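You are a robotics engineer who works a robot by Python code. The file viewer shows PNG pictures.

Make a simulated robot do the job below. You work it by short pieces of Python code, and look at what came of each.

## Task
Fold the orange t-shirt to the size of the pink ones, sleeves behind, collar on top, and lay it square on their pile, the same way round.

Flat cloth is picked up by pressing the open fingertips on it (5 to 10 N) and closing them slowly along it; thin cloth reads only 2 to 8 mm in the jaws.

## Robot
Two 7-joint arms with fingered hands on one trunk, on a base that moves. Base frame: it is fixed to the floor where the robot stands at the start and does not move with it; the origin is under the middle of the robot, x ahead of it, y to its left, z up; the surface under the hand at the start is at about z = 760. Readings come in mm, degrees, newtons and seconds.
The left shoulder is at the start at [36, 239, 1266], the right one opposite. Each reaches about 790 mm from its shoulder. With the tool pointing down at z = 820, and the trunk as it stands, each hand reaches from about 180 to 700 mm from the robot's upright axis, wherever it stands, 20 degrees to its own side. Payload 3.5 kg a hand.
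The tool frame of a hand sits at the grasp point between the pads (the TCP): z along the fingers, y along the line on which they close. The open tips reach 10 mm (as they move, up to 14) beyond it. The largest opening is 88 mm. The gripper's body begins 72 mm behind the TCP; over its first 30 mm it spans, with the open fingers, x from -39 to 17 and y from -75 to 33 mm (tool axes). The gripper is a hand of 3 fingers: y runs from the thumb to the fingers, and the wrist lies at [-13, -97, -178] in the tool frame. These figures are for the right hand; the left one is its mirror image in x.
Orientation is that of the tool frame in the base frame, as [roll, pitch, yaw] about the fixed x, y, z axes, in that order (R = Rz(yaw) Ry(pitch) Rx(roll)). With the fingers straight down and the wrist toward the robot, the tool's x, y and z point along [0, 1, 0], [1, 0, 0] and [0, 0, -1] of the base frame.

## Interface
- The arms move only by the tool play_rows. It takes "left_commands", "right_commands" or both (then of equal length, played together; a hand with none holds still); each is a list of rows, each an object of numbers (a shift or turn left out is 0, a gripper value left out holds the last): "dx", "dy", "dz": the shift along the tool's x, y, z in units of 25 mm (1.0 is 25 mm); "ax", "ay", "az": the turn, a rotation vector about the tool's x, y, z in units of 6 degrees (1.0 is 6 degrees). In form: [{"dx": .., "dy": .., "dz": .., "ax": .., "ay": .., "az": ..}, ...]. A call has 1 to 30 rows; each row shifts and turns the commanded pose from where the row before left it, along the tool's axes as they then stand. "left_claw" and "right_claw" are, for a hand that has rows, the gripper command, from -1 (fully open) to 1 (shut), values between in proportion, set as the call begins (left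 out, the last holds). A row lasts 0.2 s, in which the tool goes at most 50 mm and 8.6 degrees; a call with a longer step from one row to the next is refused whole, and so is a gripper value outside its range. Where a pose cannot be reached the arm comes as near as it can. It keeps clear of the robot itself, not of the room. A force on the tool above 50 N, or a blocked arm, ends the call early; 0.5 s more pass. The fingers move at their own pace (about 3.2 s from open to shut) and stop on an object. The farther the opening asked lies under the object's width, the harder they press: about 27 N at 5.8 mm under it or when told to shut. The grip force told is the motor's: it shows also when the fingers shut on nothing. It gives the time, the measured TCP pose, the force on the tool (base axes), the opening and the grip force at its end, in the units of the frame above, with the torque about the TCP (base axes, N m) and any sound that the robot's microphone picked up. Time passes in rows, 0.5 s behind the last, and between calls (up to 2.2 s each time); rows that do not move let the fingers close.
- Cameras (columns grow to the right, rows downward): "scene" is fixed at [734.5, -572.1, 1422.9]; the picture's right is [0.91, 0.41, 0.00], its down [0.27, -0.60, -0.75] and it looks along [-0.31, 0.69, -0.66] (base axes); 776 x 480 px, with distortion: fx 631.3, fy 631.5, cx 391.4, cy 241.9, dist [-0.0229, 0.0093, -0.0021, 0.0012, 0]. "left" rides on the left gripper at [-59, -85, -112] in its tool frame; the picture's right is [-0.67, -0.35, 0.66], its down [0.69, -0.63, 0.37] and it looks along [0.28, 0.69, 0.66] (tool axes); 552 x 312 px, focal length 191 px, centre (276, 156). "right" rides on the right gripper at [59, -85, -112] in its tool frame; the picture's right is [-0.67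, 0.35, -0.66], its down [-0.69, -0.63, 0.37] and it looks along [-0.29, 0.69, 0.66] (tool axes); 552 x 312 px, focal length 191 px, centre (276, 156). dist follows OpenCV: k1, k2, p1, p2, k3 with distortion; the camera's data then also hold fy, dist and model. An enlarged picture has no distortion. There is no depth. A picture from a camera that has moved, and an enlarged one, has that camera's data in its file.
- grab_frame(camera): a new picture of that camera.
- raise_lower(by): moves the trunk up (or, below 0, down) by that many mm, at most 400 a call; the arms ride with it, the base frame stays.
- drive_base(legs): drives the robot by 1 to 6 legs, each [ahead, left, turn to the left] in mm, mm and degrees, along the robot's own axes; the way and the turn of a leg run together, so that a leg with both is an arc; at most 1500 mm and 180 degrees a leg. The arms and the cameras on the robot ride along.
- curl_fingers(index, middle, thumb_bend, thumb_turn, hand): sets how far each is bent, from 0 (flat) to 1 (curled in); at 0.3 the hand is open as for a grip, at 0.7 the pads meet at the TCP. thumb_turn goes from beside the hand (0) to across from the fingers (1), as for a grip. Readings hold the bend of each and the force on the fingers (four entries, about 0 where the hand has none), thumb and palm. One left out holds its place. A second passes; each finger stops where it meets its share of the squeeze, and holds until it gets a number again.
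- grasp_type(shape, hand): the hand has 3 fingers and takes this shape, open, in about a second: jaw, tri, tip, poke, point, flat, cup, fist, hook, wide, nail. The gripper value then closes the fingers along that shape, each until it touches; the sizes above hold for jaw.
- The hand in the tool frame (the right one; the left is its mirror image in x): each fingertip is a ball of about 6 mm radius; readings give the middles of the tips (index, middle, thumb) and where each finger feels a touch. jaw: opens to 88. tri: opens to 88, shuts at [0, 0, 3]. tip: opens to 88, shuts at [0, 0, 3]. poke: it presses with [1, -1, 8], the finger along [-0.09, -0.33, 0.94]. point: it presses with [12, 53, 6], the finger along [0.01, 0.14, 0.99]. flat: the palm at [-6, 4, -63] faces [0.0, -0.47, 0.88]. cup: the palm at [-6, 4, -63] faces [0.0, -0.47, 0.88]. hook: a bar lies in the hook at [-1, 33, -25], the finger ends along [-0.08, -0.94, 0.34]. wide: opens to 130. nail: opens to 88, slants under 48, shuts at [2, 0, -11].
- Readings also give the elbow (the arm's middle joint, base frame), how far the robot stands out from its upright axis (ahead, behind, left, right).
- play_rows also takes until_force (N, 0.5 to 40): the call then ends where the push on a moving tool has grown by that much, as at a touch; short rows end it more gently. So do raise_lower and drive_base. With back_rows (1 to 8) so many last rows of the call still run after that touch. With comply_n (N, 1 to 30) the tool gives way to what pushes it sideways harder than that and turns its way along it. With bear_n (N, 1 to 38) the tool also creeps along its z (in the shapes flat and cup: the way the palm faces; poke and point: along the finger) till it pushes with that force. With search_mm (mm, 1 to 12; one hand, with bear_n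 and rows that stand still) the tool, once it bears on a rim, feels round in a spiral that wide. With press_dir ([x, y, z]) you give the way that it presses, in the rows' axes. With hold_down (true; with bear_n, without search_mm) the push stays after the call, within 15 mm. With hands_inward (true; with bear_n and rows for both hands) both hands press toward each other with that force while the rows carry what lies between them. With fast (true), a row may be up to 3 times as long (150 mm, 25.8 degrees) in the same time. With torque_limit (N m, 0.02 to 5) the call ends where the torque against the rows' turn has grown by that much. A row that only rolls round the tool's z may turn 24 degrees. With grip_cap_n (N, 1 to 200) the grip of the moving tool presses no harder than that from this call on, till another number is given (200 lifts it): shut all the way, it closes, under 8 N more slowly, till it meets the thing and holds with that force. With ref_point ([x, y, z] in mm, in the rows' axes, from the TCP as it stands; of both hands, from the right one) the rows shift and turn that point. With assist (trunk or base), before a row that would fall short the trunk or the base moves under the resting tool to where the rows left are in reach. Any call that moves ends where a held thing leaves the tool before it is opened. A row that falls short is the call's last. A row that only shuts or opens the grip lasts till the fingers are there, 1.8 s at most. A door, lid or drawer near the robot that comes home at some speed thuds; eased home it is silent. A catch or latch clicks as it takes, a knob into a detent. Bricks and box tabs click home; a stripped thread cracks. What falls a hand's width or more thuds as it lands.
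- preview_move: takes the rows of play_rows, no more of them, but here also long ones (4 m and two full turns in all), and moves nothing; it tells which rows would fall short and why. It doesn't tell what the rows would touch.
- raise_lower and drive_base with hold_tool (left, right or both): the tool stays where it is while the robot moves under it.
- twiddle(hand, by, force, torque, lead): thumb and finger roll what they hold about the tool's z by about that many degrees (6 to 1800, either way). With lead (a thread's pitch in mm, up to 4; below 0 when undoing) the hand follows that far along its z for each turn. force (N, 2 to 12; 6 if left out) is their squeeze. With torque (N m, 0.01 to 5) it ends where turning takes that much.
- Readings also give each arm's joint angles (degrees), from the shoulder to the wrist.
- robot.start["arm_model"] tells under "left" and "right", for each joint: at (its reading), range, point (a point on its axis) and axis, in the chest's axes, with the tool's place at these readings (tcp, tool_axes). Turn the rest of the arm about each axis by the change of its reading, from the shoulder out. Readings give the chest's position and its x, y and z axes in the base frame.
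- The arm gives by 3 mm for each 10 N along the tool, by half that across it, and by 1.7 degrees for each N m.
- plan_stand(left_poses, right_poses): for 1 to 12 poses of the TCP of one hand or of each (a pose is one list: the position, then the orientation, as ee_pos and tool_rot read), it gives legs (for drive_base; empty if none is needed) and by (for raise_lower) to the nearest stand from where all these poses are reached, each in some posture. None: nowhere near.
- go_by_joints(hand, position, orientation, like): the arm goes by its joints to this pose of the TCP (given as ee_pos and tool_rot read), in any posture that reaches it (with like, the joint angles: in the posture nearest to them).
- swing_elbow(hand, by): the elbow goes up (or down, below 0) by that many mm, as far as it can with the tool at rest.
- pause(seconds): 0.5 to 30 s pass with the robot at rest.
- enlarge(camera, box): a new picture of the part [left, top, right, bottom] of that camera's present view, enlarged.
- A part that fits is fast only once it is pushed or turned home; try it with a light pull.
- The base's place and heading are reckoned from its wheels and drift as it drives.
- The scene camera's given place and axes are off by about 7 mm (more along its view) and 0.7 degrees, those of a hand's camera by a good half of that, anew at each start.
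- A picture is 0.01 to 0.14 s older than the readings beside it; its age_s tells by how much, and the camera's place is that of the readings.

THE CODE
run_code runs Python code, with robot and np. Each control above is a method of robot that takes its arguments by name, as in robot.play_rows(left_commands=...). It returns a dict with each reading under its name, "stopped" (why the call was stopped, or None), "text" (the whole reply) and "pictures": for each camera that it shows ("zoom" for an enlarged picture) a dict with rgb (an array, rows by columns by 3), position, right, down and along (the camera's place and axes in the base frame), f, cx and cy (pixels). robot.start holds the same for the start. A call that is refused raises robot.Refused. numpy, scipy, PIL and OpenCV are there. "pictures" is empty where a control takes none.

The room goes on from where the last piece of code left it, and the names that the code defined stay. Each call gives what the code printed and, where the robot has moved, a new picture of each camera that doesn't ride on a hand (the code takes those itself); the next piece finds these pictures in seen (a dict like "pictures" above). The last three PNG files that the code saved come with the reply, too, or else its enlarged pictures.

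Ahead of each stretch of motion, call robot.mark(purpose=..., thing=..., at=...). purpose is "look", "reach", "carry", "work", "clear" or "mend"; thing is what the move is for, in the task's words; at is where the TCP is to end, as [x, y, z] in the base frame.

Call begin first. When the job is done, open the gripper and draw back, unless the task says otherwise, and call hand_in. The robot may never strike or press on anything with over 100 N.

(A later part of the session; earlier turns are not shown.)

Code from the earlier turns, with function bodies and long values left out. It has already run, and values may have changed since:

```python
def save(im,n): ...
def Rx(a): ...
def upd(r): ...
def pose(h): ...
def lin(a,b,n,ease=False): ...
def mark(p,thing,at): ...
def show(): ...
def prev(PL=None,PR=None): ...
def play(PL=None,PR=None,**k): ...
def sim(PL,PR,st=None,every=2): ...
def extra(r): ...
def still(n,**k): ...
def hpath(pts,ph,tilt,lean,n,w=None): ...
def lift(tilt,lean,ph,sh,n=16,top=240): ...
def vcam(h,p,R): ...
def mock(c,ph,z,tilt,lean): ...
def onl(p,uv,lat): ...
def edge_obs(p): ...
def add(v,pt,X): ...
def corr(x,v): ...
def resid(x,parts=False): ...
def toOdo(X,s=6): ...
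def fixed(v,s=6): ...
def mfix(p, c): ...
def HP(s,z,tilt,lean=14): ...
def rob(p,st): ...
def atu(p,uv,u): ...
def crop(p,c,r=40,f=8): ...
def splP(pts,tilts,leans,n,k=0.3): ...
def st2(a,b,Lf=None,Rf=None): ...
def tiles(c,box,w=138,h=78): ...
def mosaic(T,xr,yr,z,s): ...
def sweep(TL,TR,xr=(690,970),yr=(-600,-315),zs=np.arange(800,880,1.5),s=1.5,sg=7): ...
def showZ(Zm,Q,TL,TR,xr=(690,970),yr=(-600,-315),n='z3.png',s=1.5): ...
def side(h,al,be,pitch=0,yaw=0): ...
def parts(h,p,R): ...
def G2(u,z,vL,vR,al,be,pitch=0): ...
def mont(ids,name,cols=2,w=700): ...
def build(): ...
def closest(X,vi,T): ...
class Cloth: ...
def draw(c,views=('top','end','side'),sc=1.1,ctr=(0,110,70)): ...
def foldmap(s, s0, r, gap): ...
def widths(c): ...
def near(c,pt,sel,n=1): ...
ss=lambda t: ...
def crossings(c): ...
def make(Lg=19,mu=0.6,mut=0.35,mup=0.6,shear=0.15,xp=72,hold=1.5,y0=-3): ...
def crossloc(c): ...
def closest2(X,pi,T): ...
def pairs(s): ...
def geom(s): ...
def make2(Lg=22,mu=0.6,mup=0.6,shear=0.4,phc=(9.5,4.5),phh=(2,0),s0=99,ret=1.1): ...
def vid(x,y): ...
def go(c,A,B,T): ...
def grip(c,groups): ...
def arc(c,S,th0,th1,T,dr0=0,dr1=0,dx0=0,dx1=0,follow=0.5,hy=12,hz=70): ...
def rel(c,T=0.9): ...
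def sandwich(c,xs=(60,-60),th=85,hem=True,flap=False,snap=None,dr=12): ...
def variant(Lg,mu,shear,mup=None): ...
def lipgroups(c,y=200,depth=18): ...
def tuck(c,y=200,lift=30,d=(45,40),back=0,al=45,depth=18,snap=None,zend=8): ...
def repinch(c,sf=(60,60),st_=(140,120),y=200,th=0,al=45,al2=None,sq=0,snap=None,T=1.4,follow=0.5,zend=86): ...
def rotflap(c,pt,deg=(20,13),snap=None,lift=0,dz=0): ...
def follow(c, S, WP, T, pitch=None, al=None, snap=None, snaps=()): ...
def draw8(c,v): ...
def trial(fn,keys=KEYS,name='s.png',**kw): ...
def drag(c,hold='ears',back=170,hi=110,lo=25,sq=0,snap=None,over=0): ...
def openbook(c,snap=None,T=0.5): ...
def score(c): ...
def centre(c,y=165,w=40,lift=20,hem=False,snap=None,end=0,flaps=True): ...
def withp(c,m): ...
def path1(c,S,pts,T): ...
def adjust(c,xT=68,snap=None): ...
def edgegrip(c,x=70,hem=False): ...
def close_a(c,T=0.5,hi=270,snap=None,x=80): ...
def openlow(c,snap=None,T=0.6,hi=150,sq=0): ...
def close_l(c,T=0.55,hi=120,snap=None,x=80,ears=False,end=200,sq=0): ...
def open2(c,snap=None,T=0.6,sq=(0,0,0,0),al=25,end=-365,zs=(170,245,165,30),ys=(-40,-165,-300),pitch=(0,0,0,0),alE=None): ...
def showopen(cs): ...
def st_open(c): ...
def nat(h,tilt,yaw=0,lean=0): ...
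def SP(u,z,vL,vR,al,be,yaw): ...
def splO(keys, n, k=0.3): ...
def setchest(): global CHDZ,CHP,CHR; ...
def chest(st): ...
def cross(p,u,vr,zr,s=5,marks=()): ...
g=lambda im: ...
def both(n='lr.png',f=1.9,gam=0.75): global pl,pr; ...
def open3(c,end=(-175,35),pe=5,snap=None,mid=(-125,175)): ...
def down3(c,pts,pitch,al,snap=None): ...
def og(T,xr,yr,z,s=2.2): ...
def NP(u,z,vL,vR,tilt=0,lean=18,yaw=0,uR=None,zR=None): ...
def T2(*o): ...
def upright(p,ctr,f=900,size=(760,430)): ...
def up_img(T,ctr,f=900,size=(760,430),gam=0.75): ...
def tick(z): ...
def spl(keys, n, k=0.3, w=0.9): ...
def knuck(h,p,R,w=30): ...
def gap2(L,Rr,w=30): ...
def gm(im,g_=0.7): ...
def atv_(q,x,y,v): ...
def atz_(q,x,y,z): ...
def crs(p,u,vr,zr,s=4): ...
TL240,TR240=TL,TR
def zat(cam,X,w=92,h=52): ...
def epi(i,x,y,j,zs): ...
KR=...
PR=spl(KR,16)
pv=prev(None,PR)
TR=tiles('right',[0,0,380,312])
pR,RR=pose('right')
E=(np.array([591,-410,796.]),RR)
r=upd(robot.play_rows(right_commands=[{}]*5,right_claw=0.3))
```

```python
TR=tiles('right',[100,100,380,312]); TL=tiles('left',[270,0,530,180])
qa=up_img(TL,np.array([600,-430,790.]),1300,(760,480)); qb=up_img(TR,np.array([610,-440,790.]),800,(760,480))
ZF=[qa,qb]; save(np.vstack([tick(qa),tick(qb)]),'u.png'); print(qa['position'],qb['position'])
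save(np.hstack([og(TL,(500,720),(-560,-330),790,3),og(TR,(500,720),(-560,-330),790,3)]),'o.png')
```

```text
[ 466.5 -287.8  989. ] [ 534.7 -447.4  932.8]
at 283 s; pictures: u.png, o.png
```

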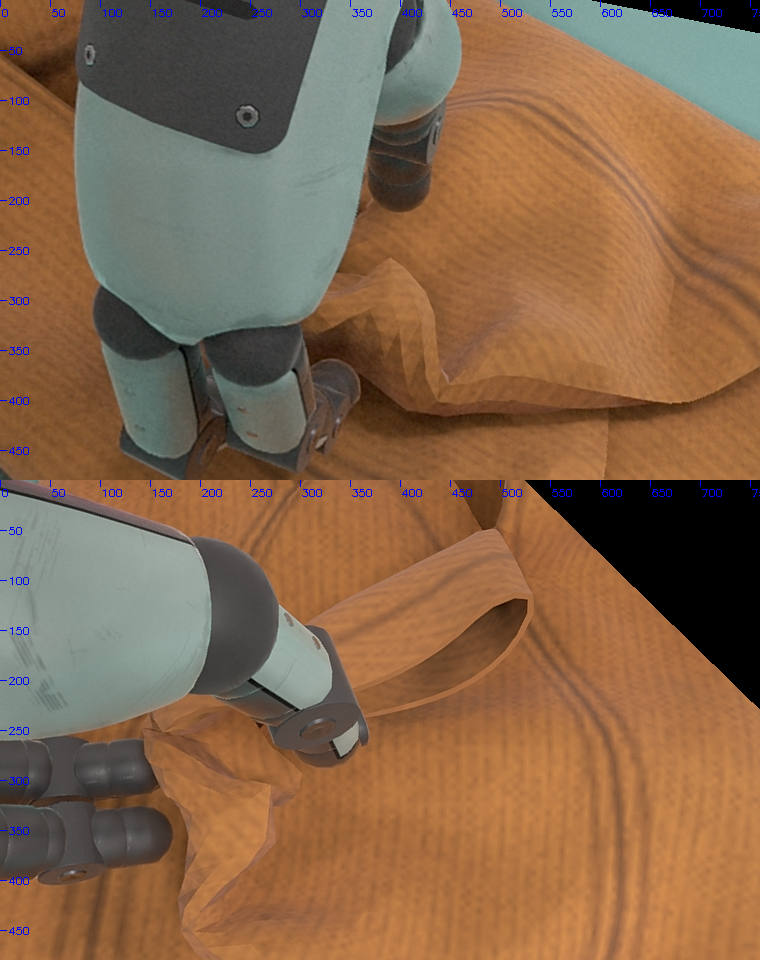

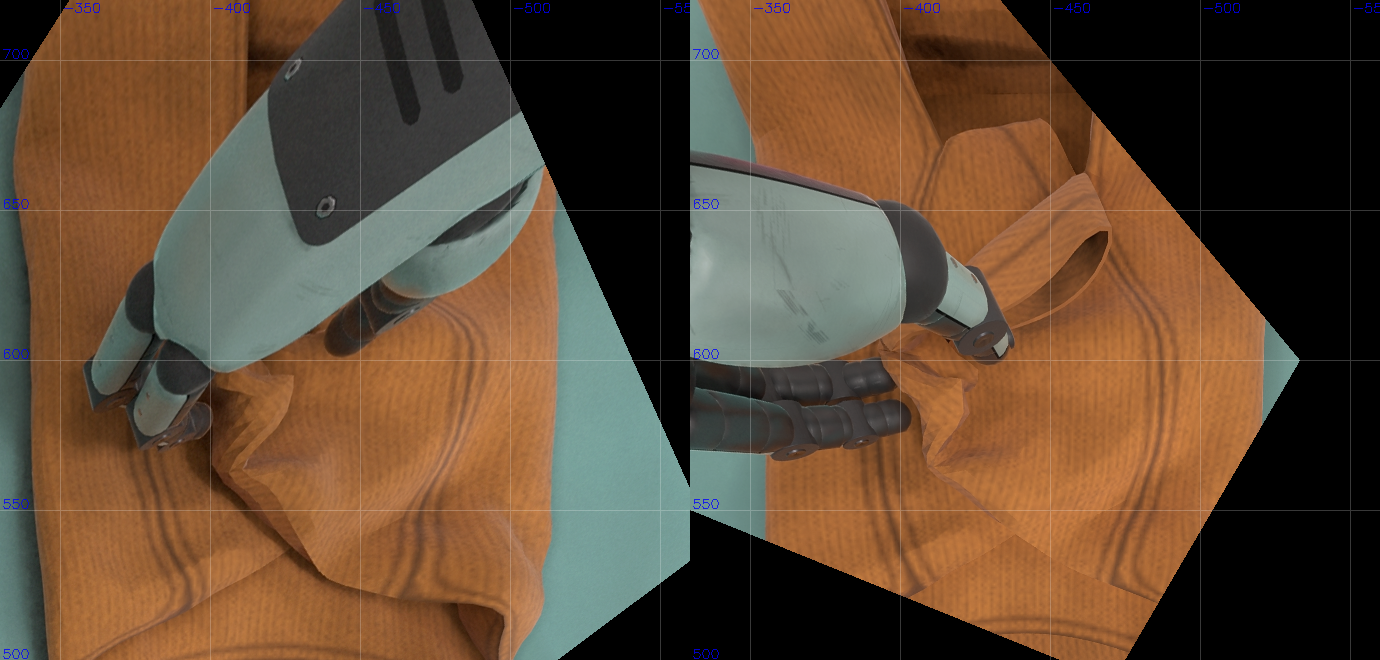

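```python
pR,RR=pose('right'); th=np.array([0,-22,2.5]); print((pR+RR@th).round(1))
def TH_(x,R): return (np.array(x,float)-R@th,R)
K=[(pR,RR),TH_([595,-440,801],side('right',-10,5,0,-3)),TH_([598,-446,793],side('right',12,3,0,15))]
A=spl(K,8,0.3)
K2=[K[-1],TH_([618,-418,792],side('right',14,3,0,28)),TH_([640,-386,796],side('right',12,2,0,38))]
B=spl(K2,8,0.3)
K3=[K2[-1],TH_([640,-385,835],side('right',8,0,0,48)),(np.array([590,-480,880.]),nat('right',-8,0,14))]
C_=spl(K3,10,0.3)
PR=A+B+C_; pv=prev(None,PR); sim([pose('left')]*len(PR),PR,every=4)
for p_,R_ in PR[::2]: print((p_+R_@th).round(0),(p_+R_@[5,21,3]).round(0))
```

```text
[ 596.6 -430.8  805.3]
{'right_commands': (np.float64(23.7), np.float64(7.3))}
every row is in reach
L [ 66  77 -73 139  71 -70 108] 0.0 elb [ 392   69 1107] | R [ 73  38 -73 100  92 -64  -1] 0.0 elb [ 501 -760 1028] gap 107
L [ 66  77 -73 139  71 -70 108] 0.0 elb [ 392   69 1107] | R [ 56  44 -62 107  75 -46   4] 0.0 elb [ 448 -812  977] gap 138
L [ 66  77 -73 139  71 -70 108] 0.0 elb [ 392   69 1107] | R [ 52  36 -56 105  58 -52  23] 0.0 elb [ 440 -782  941] gap 124
L [ 66  77 -73 139  71 -70 108] 0.0 elb [ 392   69 1107] | R [ 54  27 -54  99  50 -62  37] 0.0 elb [ 451 -734  929] gap 110
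L [ 66  77 -73 139  71 -70 108] 0.0 elb [ 392   69 1107] | R [ 58  24 -48 104  56 -88  67] 0.0 elb [ 467 -717  943] gap 84
L [ 66  77 -73 139  71 -70 108] 0.0 elb [ 392   69 1107] | R [  55   32  -44  118   70 -110  101] 0.0 elb [ 458 -760  949] gap 110
[ 596. -433.  805.] [ 583. -397.  785.]
[ 595. -438.  802.] [ 586. -398.  791.]
[ 595. -443.  798.] [ 592. -400.  796.]
[ 597. -445.  794.] [ 601. -403.  800.]
[ 601. -441.  793.] [ 609. -400.  801.]
[ 611. -428.  792.] [ 624. -387.  801.]
[ 623. -411.  792.] [ 640. -372.  802.]
[ 635. -393.  795.] [ 656. -356.  803.]
[ 641. -385.  814.] [ 665. -351.  821.]
[ 638. -386.  841.] [ 669. -355.  846.]
[ 627. -399.  859.] [ 663. -375.  862.]
[ 606. -427.  873.] [ 646. -411.  872.]
[ 580. -463.  879.] [ 622. -454.  876.]
at 283 s; pictures: scene
```

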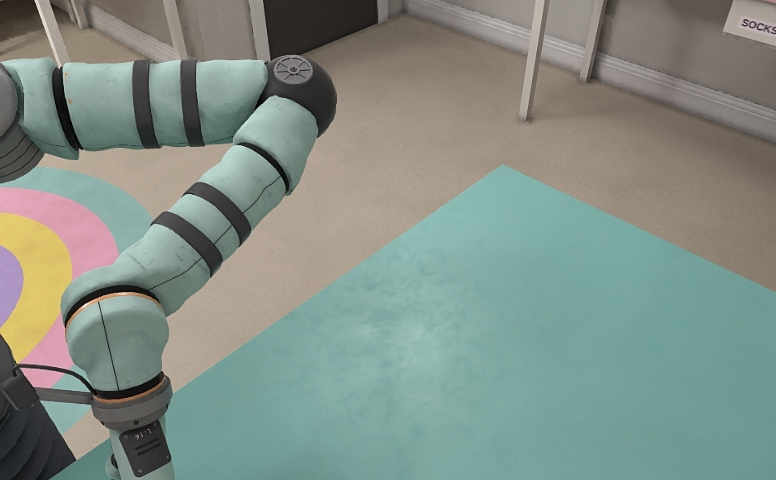

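```python
K=[(pR,RR),TH_([594,-437,805],side('right',-5,5,0,-6)),TH_([598,-445,793],side('right',18,3,0,15))]
A=spl(K,8,0.3)
K2=[K[-1],TH_([618,-418,792],side('right',18,3,0,28)),TH_([640,-386,796],side('right',16,2,0,38))]
B=spl(K2,8,0.3)
K3=[K2[-1],TH_([640,-385,835],side('right',10,0,0,48)),(np.array([560,-500,870.]),nat('right',-8,0,14))]
C_=spl(K3,10,0.3)
PR=A+B+C_; pv=prev(None,PR)
if 'every row' in pv['text']:
    mark('mend','orange t-shirt',B[-1][0]); play(None,PR); show(); both()
```

```text
{'right_commands': (np.float64(29.7), np.float64(8.2))}
every row is in reach
right joints allow a turn about the tool's z of: [30.0, -170.0]
stops so far: 1
t 289.2 stopped None stand [ 146.3 -425.3   -0.1 -140.1]
left [ 521.2 -260.9  849.2] z [-26. -25. -93.] y [ 97.  -8. -25.] F [-0.1, -0.1, -0.8] w 29.6 g 0.0 q [ 66.  77. -73. 139.  72. -70. 108.] elb [ 388.5   67.9 1109. ]
right [ 559.2 -500.2  869.6] z [-14.  24. -96.] y [ 99.   3. -13.] F [1.0, -2.3, -0.4] w 31.2 g 0.1 q [  41.   34.  -35.  132.   76. -126.  114.] elb [ 397.3 -790.9  908. ]
at 289 s; pictures: scene, lr.png
```

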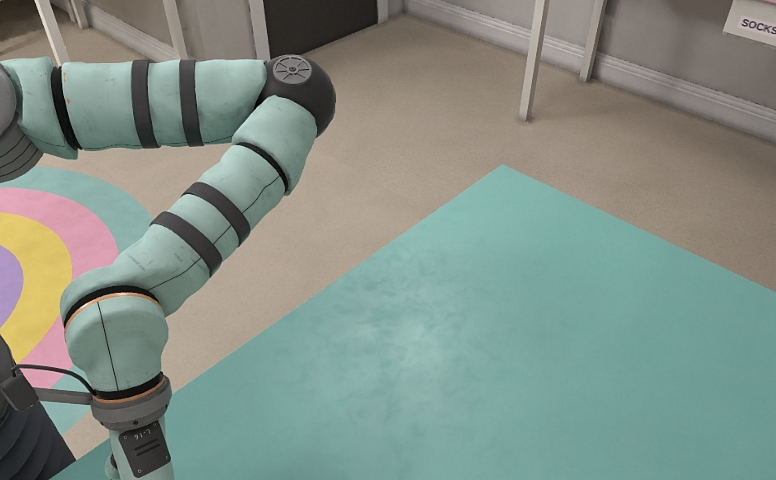

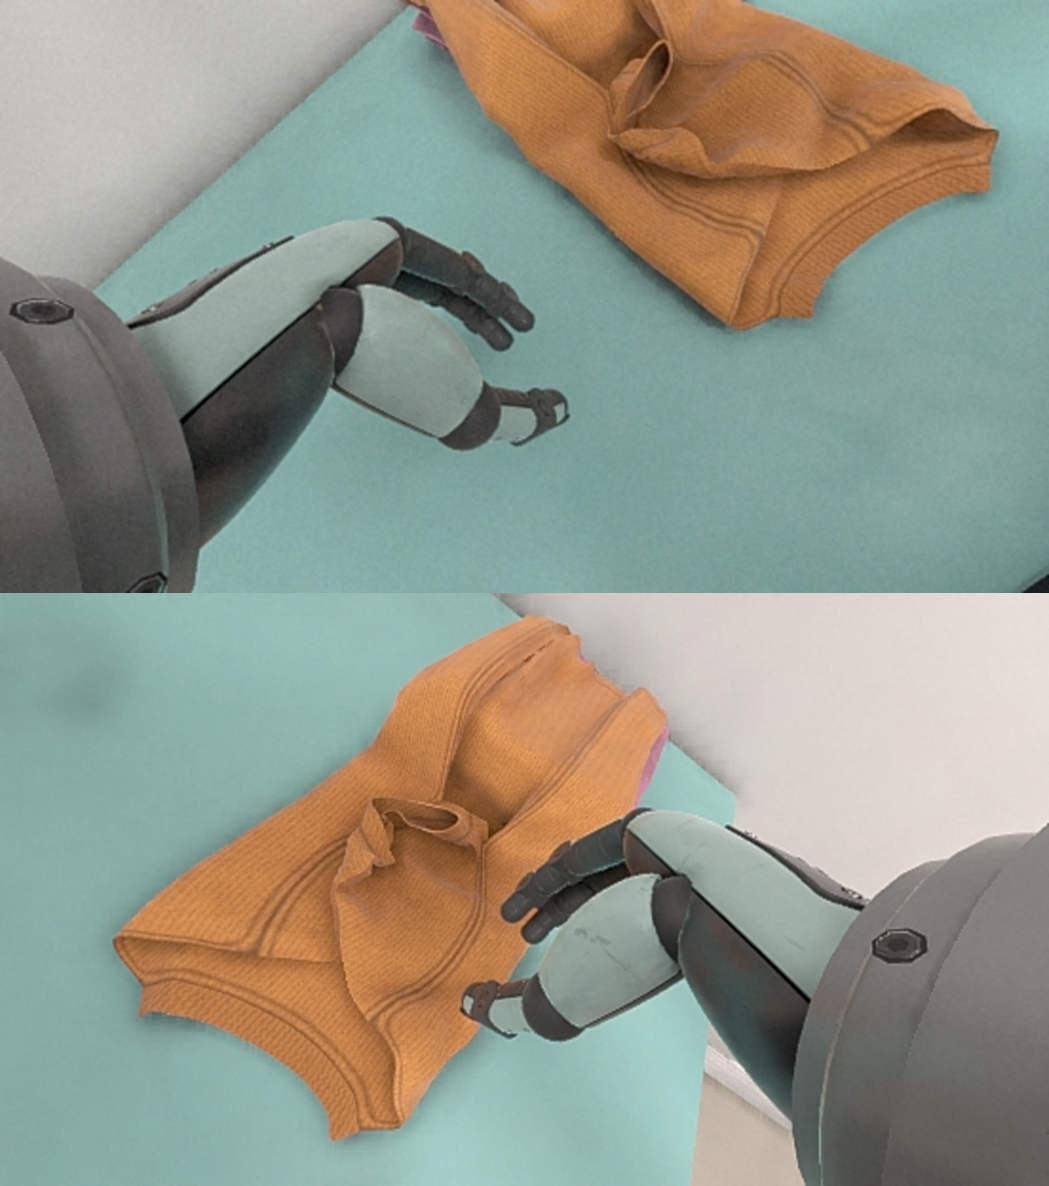

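```python
TR=tiles('right',[50,0,370,300]); TL=tiles('left',[215,0,535,180]); TL289,TR289=TL,TR
qa=up_img(TL,np.array([605,-430,790.]),1400,(860,500)); qb=up_img(TR,np.array([610,-430,790.]),1200,(860,500))
ZF=[qa,qb]; save(np.vstack([tick(qa),tick(qb)]),'u.png'); print(qa['position'],qb['position'])
save(np.hstack([og(TL,(460,740),(-570,-310),780,2.6),og(TR,(460,740),(-570,-310),780,2.6)]),'o.png')
```

```text
[ 466.7 -288.   988.9] [ 490.5 -476.9 1003.2]
at 289 s; pictures: u.png, o.png
```

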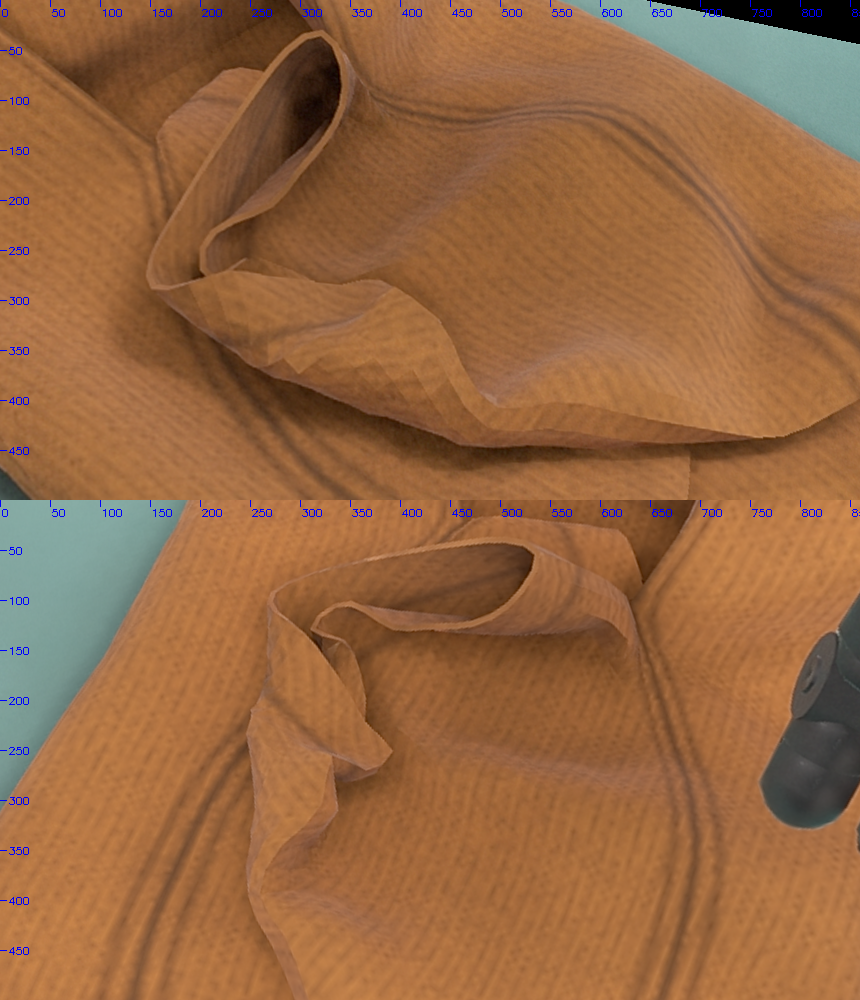

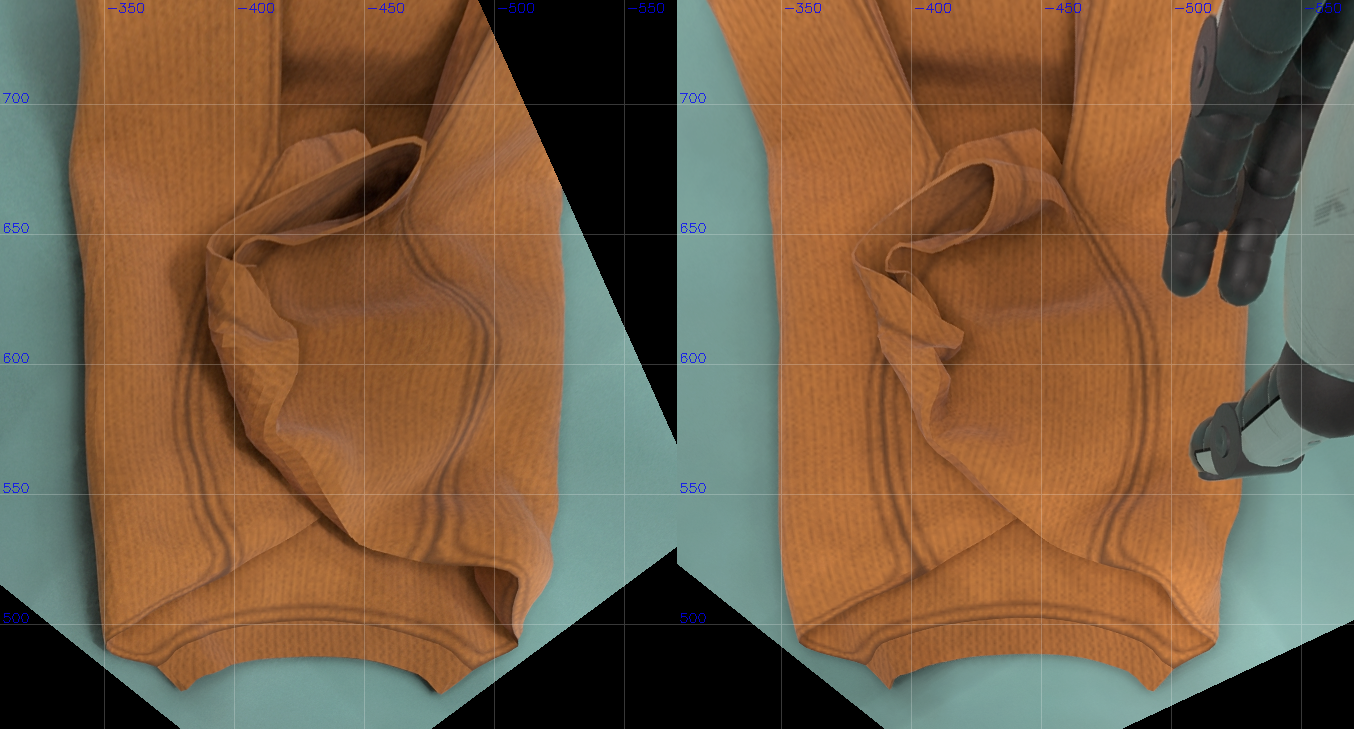

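```python
for n_,o in dict(rimU=((0,320,35),(1,520,45)),rimC=((0,150,275),(1,272,98)),rimIn=((0,203,265),(1,315,128)),tip=((0,380,283),(1,390,252)),edge=((0,490,405),(1,258,385)),armpitR=((0,375,100),(1,640,110)),armpitL=((0,155,148),(1,455,18)),seam=((0,600,115),(1,688,330))).items():
    print(n_,*T2(*o))
qc=up_img(TL,np.array([495,-435,770.]),1200,(860,500)); qd=up_img(TR,np.array([495,-435,770.]),1000,(860,500))
ZF=[qc,qd]; save(np.vstack([tick(qc),tick(qd)]),'u.png')
```

```text
rimU [ 642.4 -436.3  821. ] [0.6, 0.6]
rimC [ 633.  -383.8  794.9] [1.8, 1.8]
rimIn [ 631.2 -394.7  791.2] [1.7, 1.7]
tip [ 610.1 -420.8  783.5] [0.1, 0.1]
edge [ 569.9 -409.7  789.2] [0.2, 0.2]
armpitR [ 657.3 -460.7  786.4] [5.2, 5.2]
armpitL [ 671.9 -412.   788.4] [0.6, 0.6]
seam [ 608.  -484.8  792.5] [1.8, 1.8]
at 289 s; pictures: u.png
```

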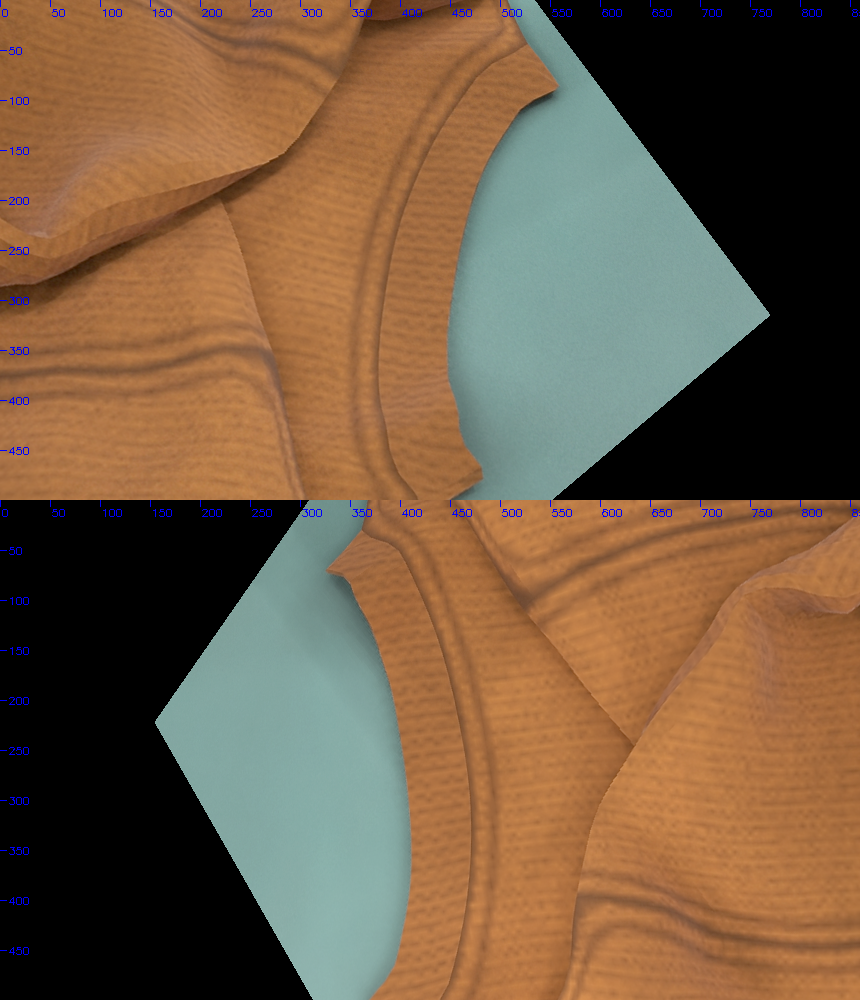

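```python
pR,RR=pose('right'); Rs=nat('right',-12,0,10)
K=[(pR,RR),(np.array([596,-440,826.]),Rs),(np.array([622,-422,805.]),Rs),(np.array([650,-418,799.]),Rs),(np.array([690,-416,797.]),Rs)]
A=spl(K,16,0.3)
K3=[K[-1],(np.array([688,-418,830.]),Rs),(np.array([600,-480,860.]),nat('right',-14,0,14)),(np.array([520,-510,850.]),nat('right',-15,0,15))]
C_=spl(K3,10,0.3)
PR=A+C_; pv=prev(None,PR); sim([pose('left')]*len(PR),PR,every=4); print([x[0].round(0).tolist() for x in A])
if 'every row' in pv['text']:
    mark('mend','orange t-shirt',A[-1][0]); play(None,A,right_claw=0.85); show(); both()
```

```text
{'right_commands': (np.float64(32.7), np.float64(1.1))}
every row is in reach
L [ 66  77 -73 139  71 -71 108] 0.0 elb [ 392   69 1107] | R [  44   28  -40  124   72 -125  112] 0.0 elb [ 416 -757  903] gap 112
L [ 66  77 -73 139  71 -71 108] 0.0 elb [ 392   69 1107] | R [  48   22  -43  111   67 -119  106] 0.0 elb [ 431 -723  905] gap 88
L [ 66  77 -73 139  71 -71 108] 0.0 elb [ 392   69 1107] | R [  52   19  -44   97   61 -107   97] 0.0 elb [ 447 -703  915] gap 95
L [ 66  77 -73 139  71 -71 108] 0.0 elb [ 392   69 1107] | R [  57   18  -43   86   60 -100   89] 0.0 elb [ 464 -689  932] gap 109
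L [ 66  77 -73 139  71 -71 108] 0.0 elb [ 392   69 1107] | R [  56   25  -40  102   73 -113  100] 0.0 elb [ 462 -729  941] gap 134
L [ 66  77 -73 139  71 -71 108] 0.0 elb [ 392   69 1107] | R [  45   39  -39  128   82 -118  112] 0.0 elb [ 415 -806  932] gap 149
[[562.0, -492.0, 865.0], [565.0, -484.0, 860.0], [569.0, -476.0, 855.0], [574.0, -467.0, 848.0], [580.0, -458.0, 842.0], [587.0, -450.0, 835.0], [594.0, -442.0, 828.0], [602.0, -434.0, 820.0], [612.0, -427.0, 811.0], [622.0, -422.0, 805.0], [634.0, -420.0, 801.0], [647.0, -418.0, 799.0], [659.0, -417.0, 798.0], [671.0, -417.0, 798.0], [681.0, -416.0, 797.0], [690.0, -416.0, 797.0]]
right joints allow a turn about the tool's z of: [80.0, -110.0]
stops so far: 1
t 292.9 stopped None stand [ 146.3 -425.3   -0.1 -140.1]
left [ 521.1 -260.6  849.3] z [-26. -25. -93.] y [ 97.  -8. -25.] F [-0.2, -0.2, -0.7] w 29.6 g 0.0 q [ 66.  78. -73. 139.  71. -70. 108.] elb [ 388.5   67.9 1109. ]
right [ 689.4 -414.3  797.8] z [-21.  18. -96.] y [ 98.   4. -21.] F [-1.4, -0.1, 1.1] w 7.0 g 0.0 q [  57.   17.  -42.   86.   61. -101.   89.] elb [ 459.4 -687.4  931. ]
at 293 s; pictures: scene, lr.png
```

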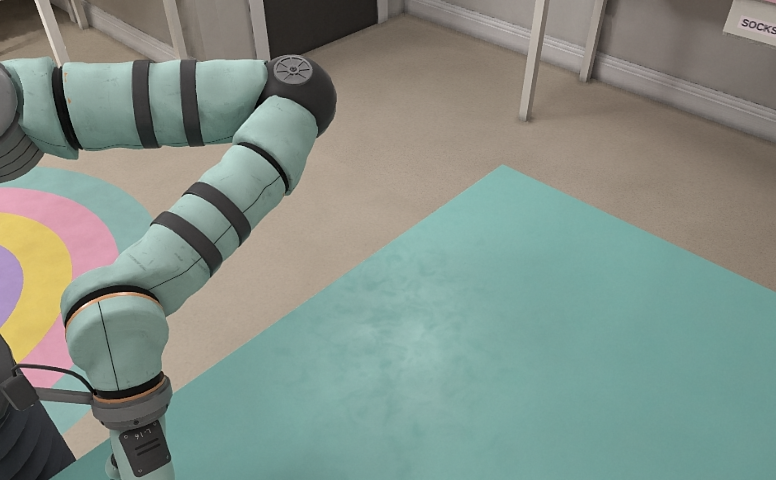

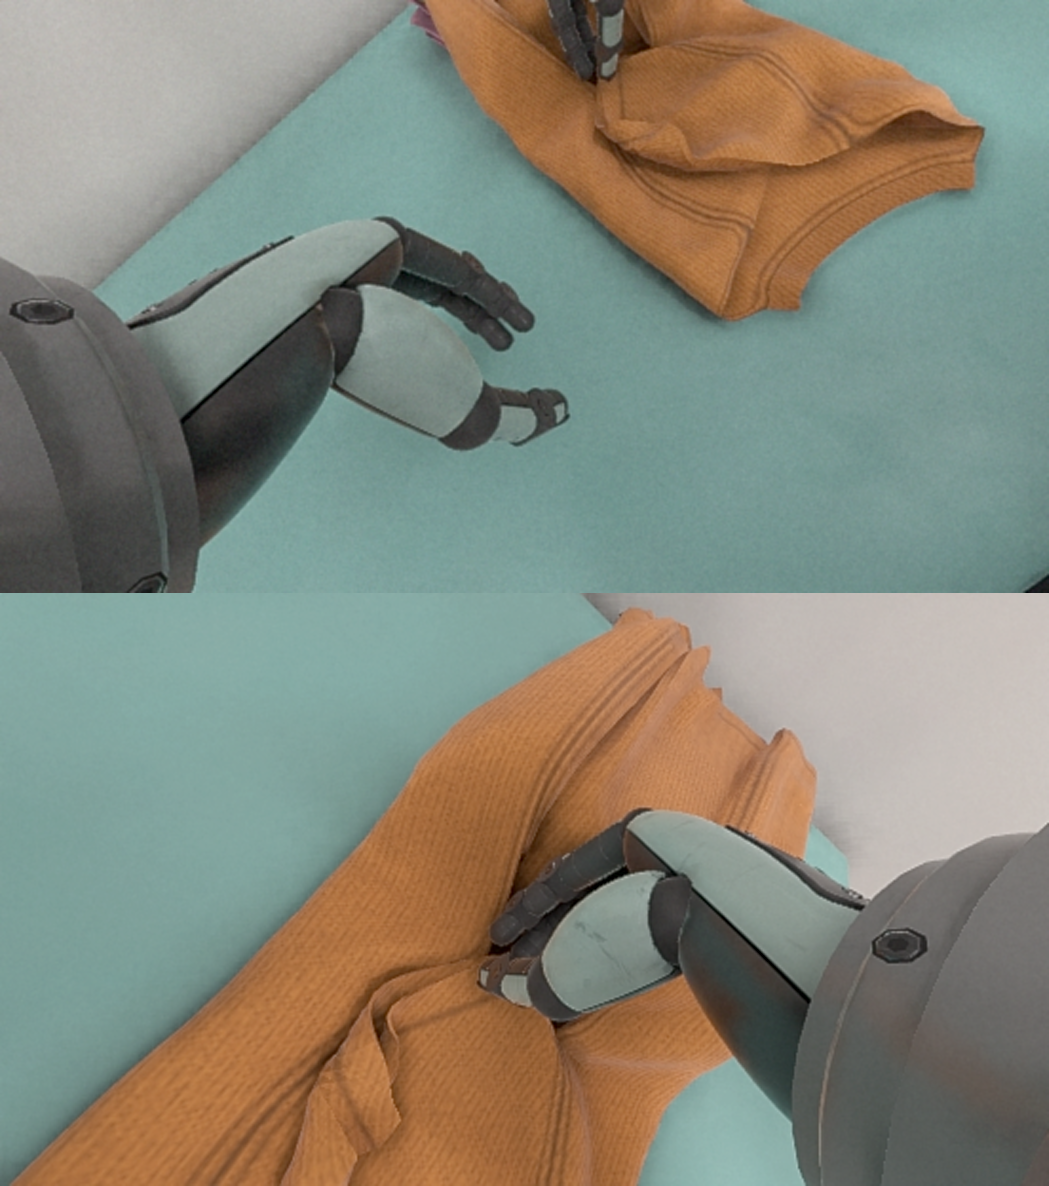

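```python
pR,RR=pose('right'); pL,RL=pose('left')
HL,HR=NP(524,815,-364,-505,1,12)
PR=spl([(pR,RR),(pR+[0,-2,32],RR),(np.array([600,-480,850.]),nat('right',-5,0,12)),HR],13,0.3)
PL=[(pL,RL)]*3+spl([(pL,RL),HL],10,0.3)
pv=prev(PL,PR); sim(PL,PR,every=3); print([(parts('left',*l)['cam']-parts('right',*r_)['cam']).round(0) for l,r_ in zip(PL,PR)][-3:])
if 'every row' in pv['text']:
    mark('mend','orange t-shirt',HL[0]); play(PL,PR,left_claw=0.3,right_claw=0.3); show(); both()
```

```text
{'left_commands': (np.float64(12.5), np.float64(1.9)), 'right_commands': (np.float64(25.8), np.float64(1.4))}
every row is in reach
L [ 66  77 -73 139  71 -70 108] 0.0 elb [ 392   69 1107] | R [  58   19  -40   91   65 -107   93] 0.0 elb [ 469 -694  939] gap 122
L [ 65  70 -74 140  64 -80 120] 0.0 elb [ 415   49 1079] | R [  50   26  -39  111   66 -115  102] 0.0 elb [ 439 -741  919] gap 104
L [ 64  59 -76 140  57 -93 131] 0.0 elb [ 440   16 1042] | R [  40   31  -39  127   63 -119  108] 0.0 elb [ 398 -778  899] gap 71
L [  63   49  -79  138   53 -104  139] 0.0 elb [ 456  -20 1009] | R [  32   35  -44  136   51 -116  109] 0.0 elb [ 355 -803  884] gap 35
[array([-25.,  86., -10.]), array([-12.,  78.,  -5.]), array([ 0., 72.,  0.])]
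left joints allow a turn about the tool's z of: [250.0, -20.0]
right joints allow a turn about the tool's z of: [40.0, -320.0]
stops so far: 1
t 298.4 stopped None stand [ 146.3 -425.3   -0.1 -139.9]
left [ 524.3 -364.6  815.3] z [  1. -21. -98.] y [100.   1.   1.] F [-1.7, 1.1, -0.9] w 29.6 g 0.0 q [  64.   47.  -80.  137.   52. -106.  141.] elb [ 458.2  -30.6 1008. ]
right [ 524.3 -505.1  814.3] z [  1.  21. -98.] y [100.   0.   2.] F [0.0, -3.5, 0.3] w 32.0 g 0.1 q [  29.   35.  -46.  138.   47. -115.  108.] elb [ 337.1 -806.8  879. ]
at 298 s; pictures: scene, lr.png
```

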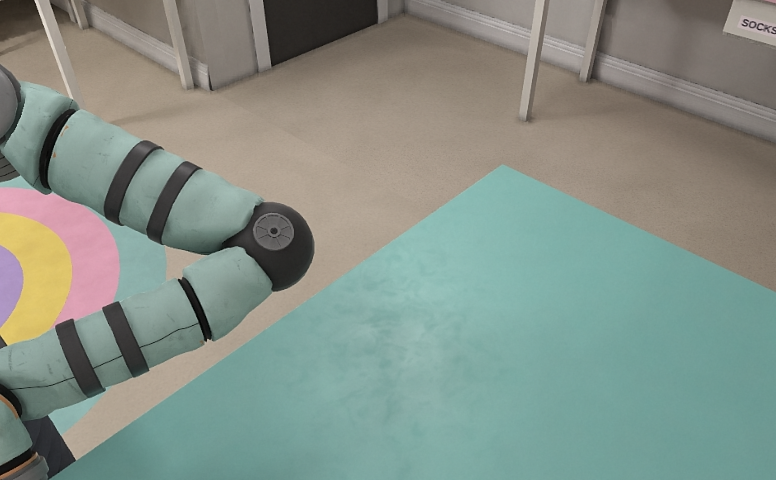

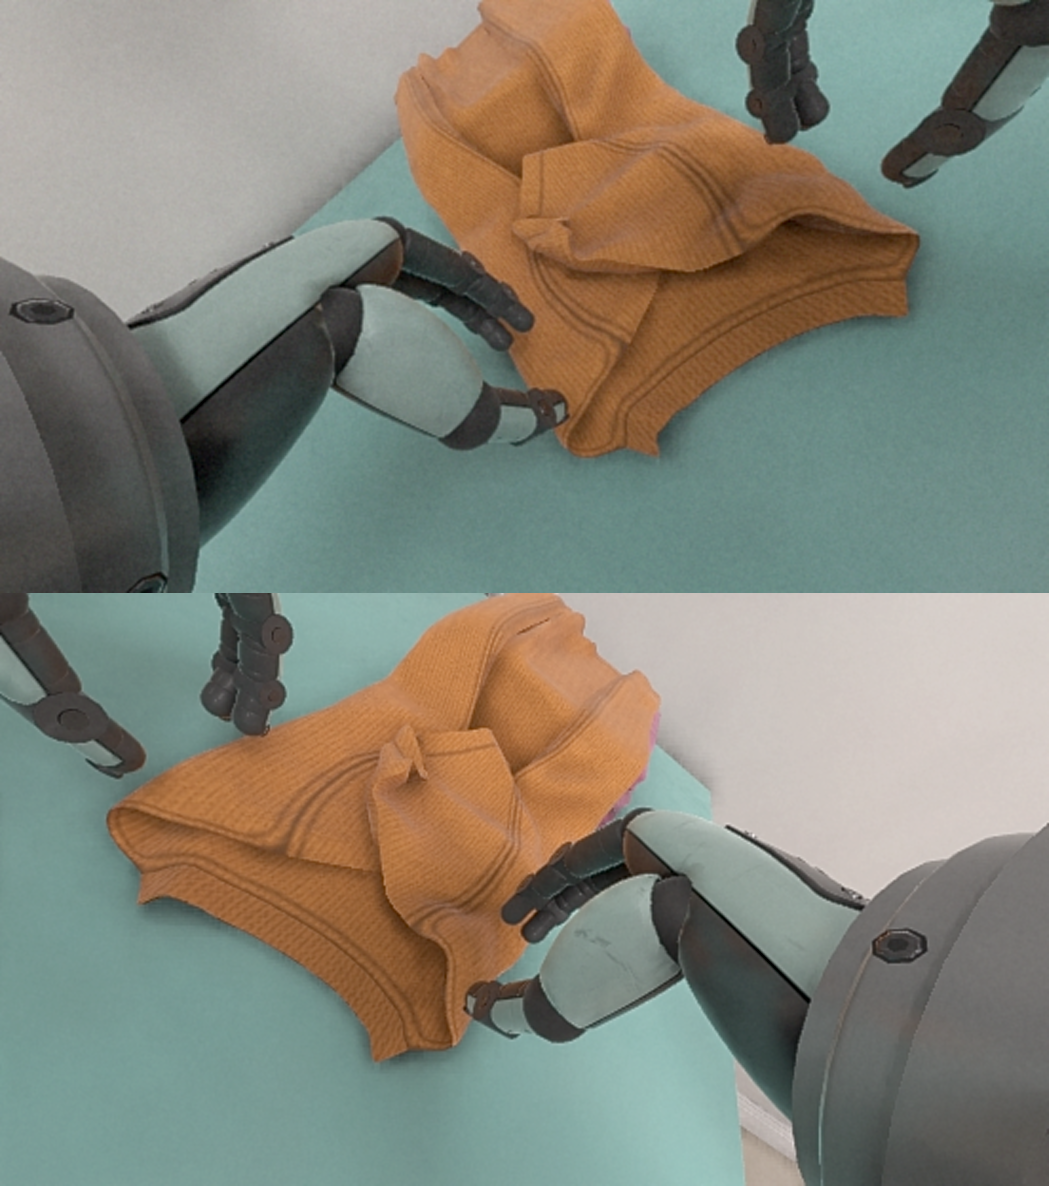

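```python
TL=tiles('left',[200,0,500,260]); TR=tiles('right',[40,0,360,260]); TL298,TR298=TL,TR
print(TL[0]['position'],TR[0]['position'])
save(np.hstack([og(TL,(460,620),(-560,-320),770,3),og(TR,(460,620),(-560,-320),770,3)]),'o.png')
qa=up_img(TL,np.array([510,-437,770.]),800,(1000,360)); qb=up_img(TR,np.array([510,-437,770.]),800,(1000,360))
qc=up_img(TL240,np.array([950,-440,820.]),1500,(1000,260)); qd=up_img(TR240,np.array([950,-450,820.]),1500,(1000,260))
ZF=[qa,qb,qc,qd]; save(np.vstack([tick(q) for q in ZF]),'u.png')
```

```text
[ 437.3 -403.6  934.3] [ 437.4 -475.2  935.1]
at 298 s; pictures: o.png, u.png
```

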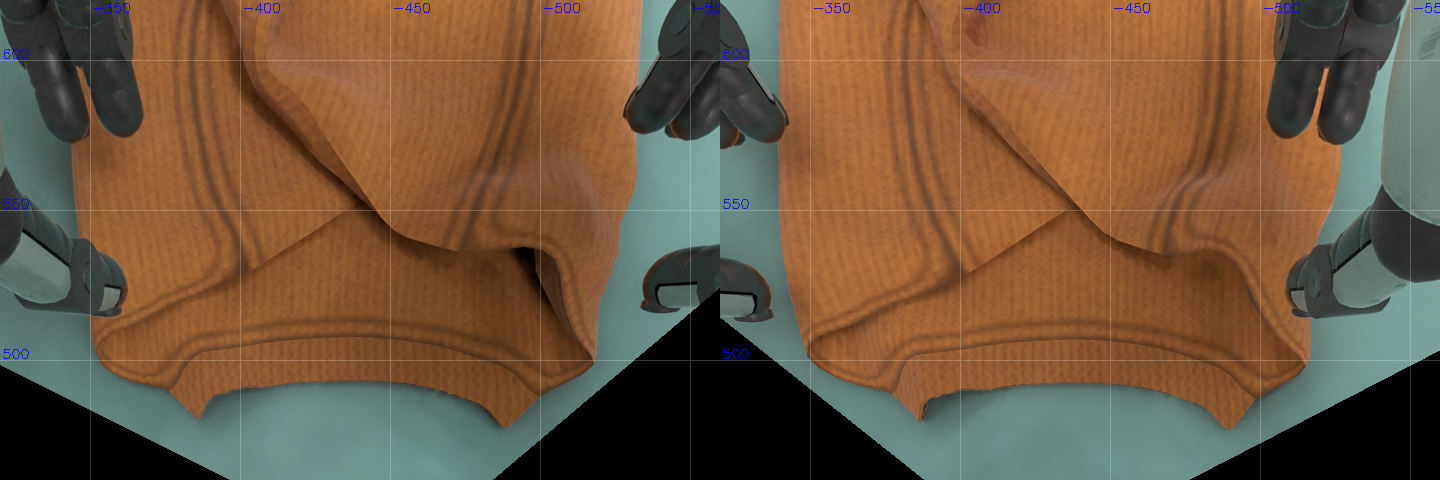

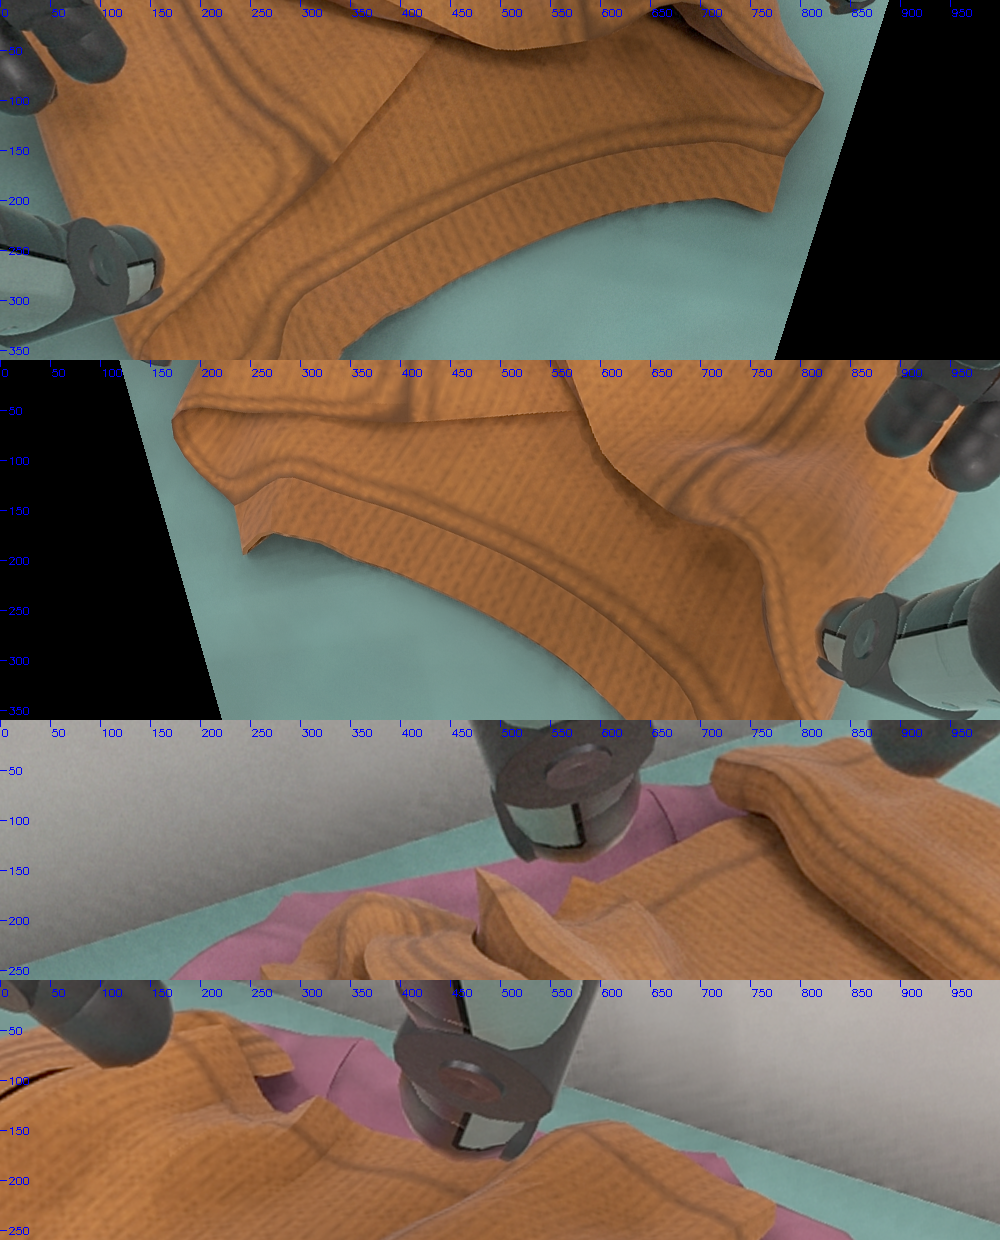

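```python
print('ears',T2((2,285,176),(3,362,59)),T2((2,648,68),(3,722,176)))
pR,RR=pose('right'); pL,RL=pose('left')
GL,GR=NP(518,778,-363,-504,1,12)
PL=lin((pL,RL),GL,5,True); PR=lin((pR,RR),GR,5,True); pv=prev(PL,PR)
if 'every row' in pv['text']:
    mark('mend','orange t-shirt',[518,-363,772]); play(PL,PR); show()
    r=still(8,bear_n=9); show(); both()
```

```text
ears (array([ 968.3, -391.5,  813.6]), [0.1, 0.1]) (array([ 970.3, -499.7,  812.7]), [1.4, 1.4])
{'left_commands': (np.float64(9.4), np.float64(0.1)), 'right_commands': (np.float64(9.1), np.float64(0.1))}
every row is in reach
left joints allow a turn about the tool's z of: [270.0, -40.0]
right joints allow a turn about the tool's z of: [50.0, -80.0]
stops so far: 1
t 299.8 stopped None stand [ 146.3 -425.3   -0.1 -140. ]
left [ 518.5 -363.4  778.1] z [  2. -20. -98.] y [100.   1.   2.] F [-0.8, 0.0, -0.6] w 29.6 g 0.0 q [  60.   46.  -83.  133.   44. -102.  140.] elb [445.8 -31.6 985. ]
right [ 518.2 -504.4  778.1] z [  2.  21. -98.] y [100.  -0.   2.] F [-0.5, -2.2, 3.7] w 32.0 g 0.0 q [  27.   37.  -51.  134.   38. -105.  107.] elb [ 324.3 -815.6  877. ]
left joints allow a turn about the tool's z of: [270.0, -50.0]
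right joints allow a turn about the tool's z of: [50.0, -80.0]
stops so far: 1
t 301.9 stopped None stand [ 146.3 -425.3   -0.1 -139.9]
left [ 519.3 -363.8  773.9] z [  3. -20. -98.] y [100.   1.   3.] F [0.4, 1.2, 9.6] w 32.0 g 0.1 q [  59.   45.  -84.  132.   42. -102.  140.] elb [445.2 -33.  982. ]
right [ 518.2 -503.3  774.7] z [  3.  20. -98.] y [100.  -1.   3.] F [0.3, -5.6, 9.5] w 30.4 g 0.0 q [  26.   37.  -51.  134.   36. -104.  106.] elb [ 322.7 -814.   876. ]
at 302 s; pictures: scene, lr.png
```

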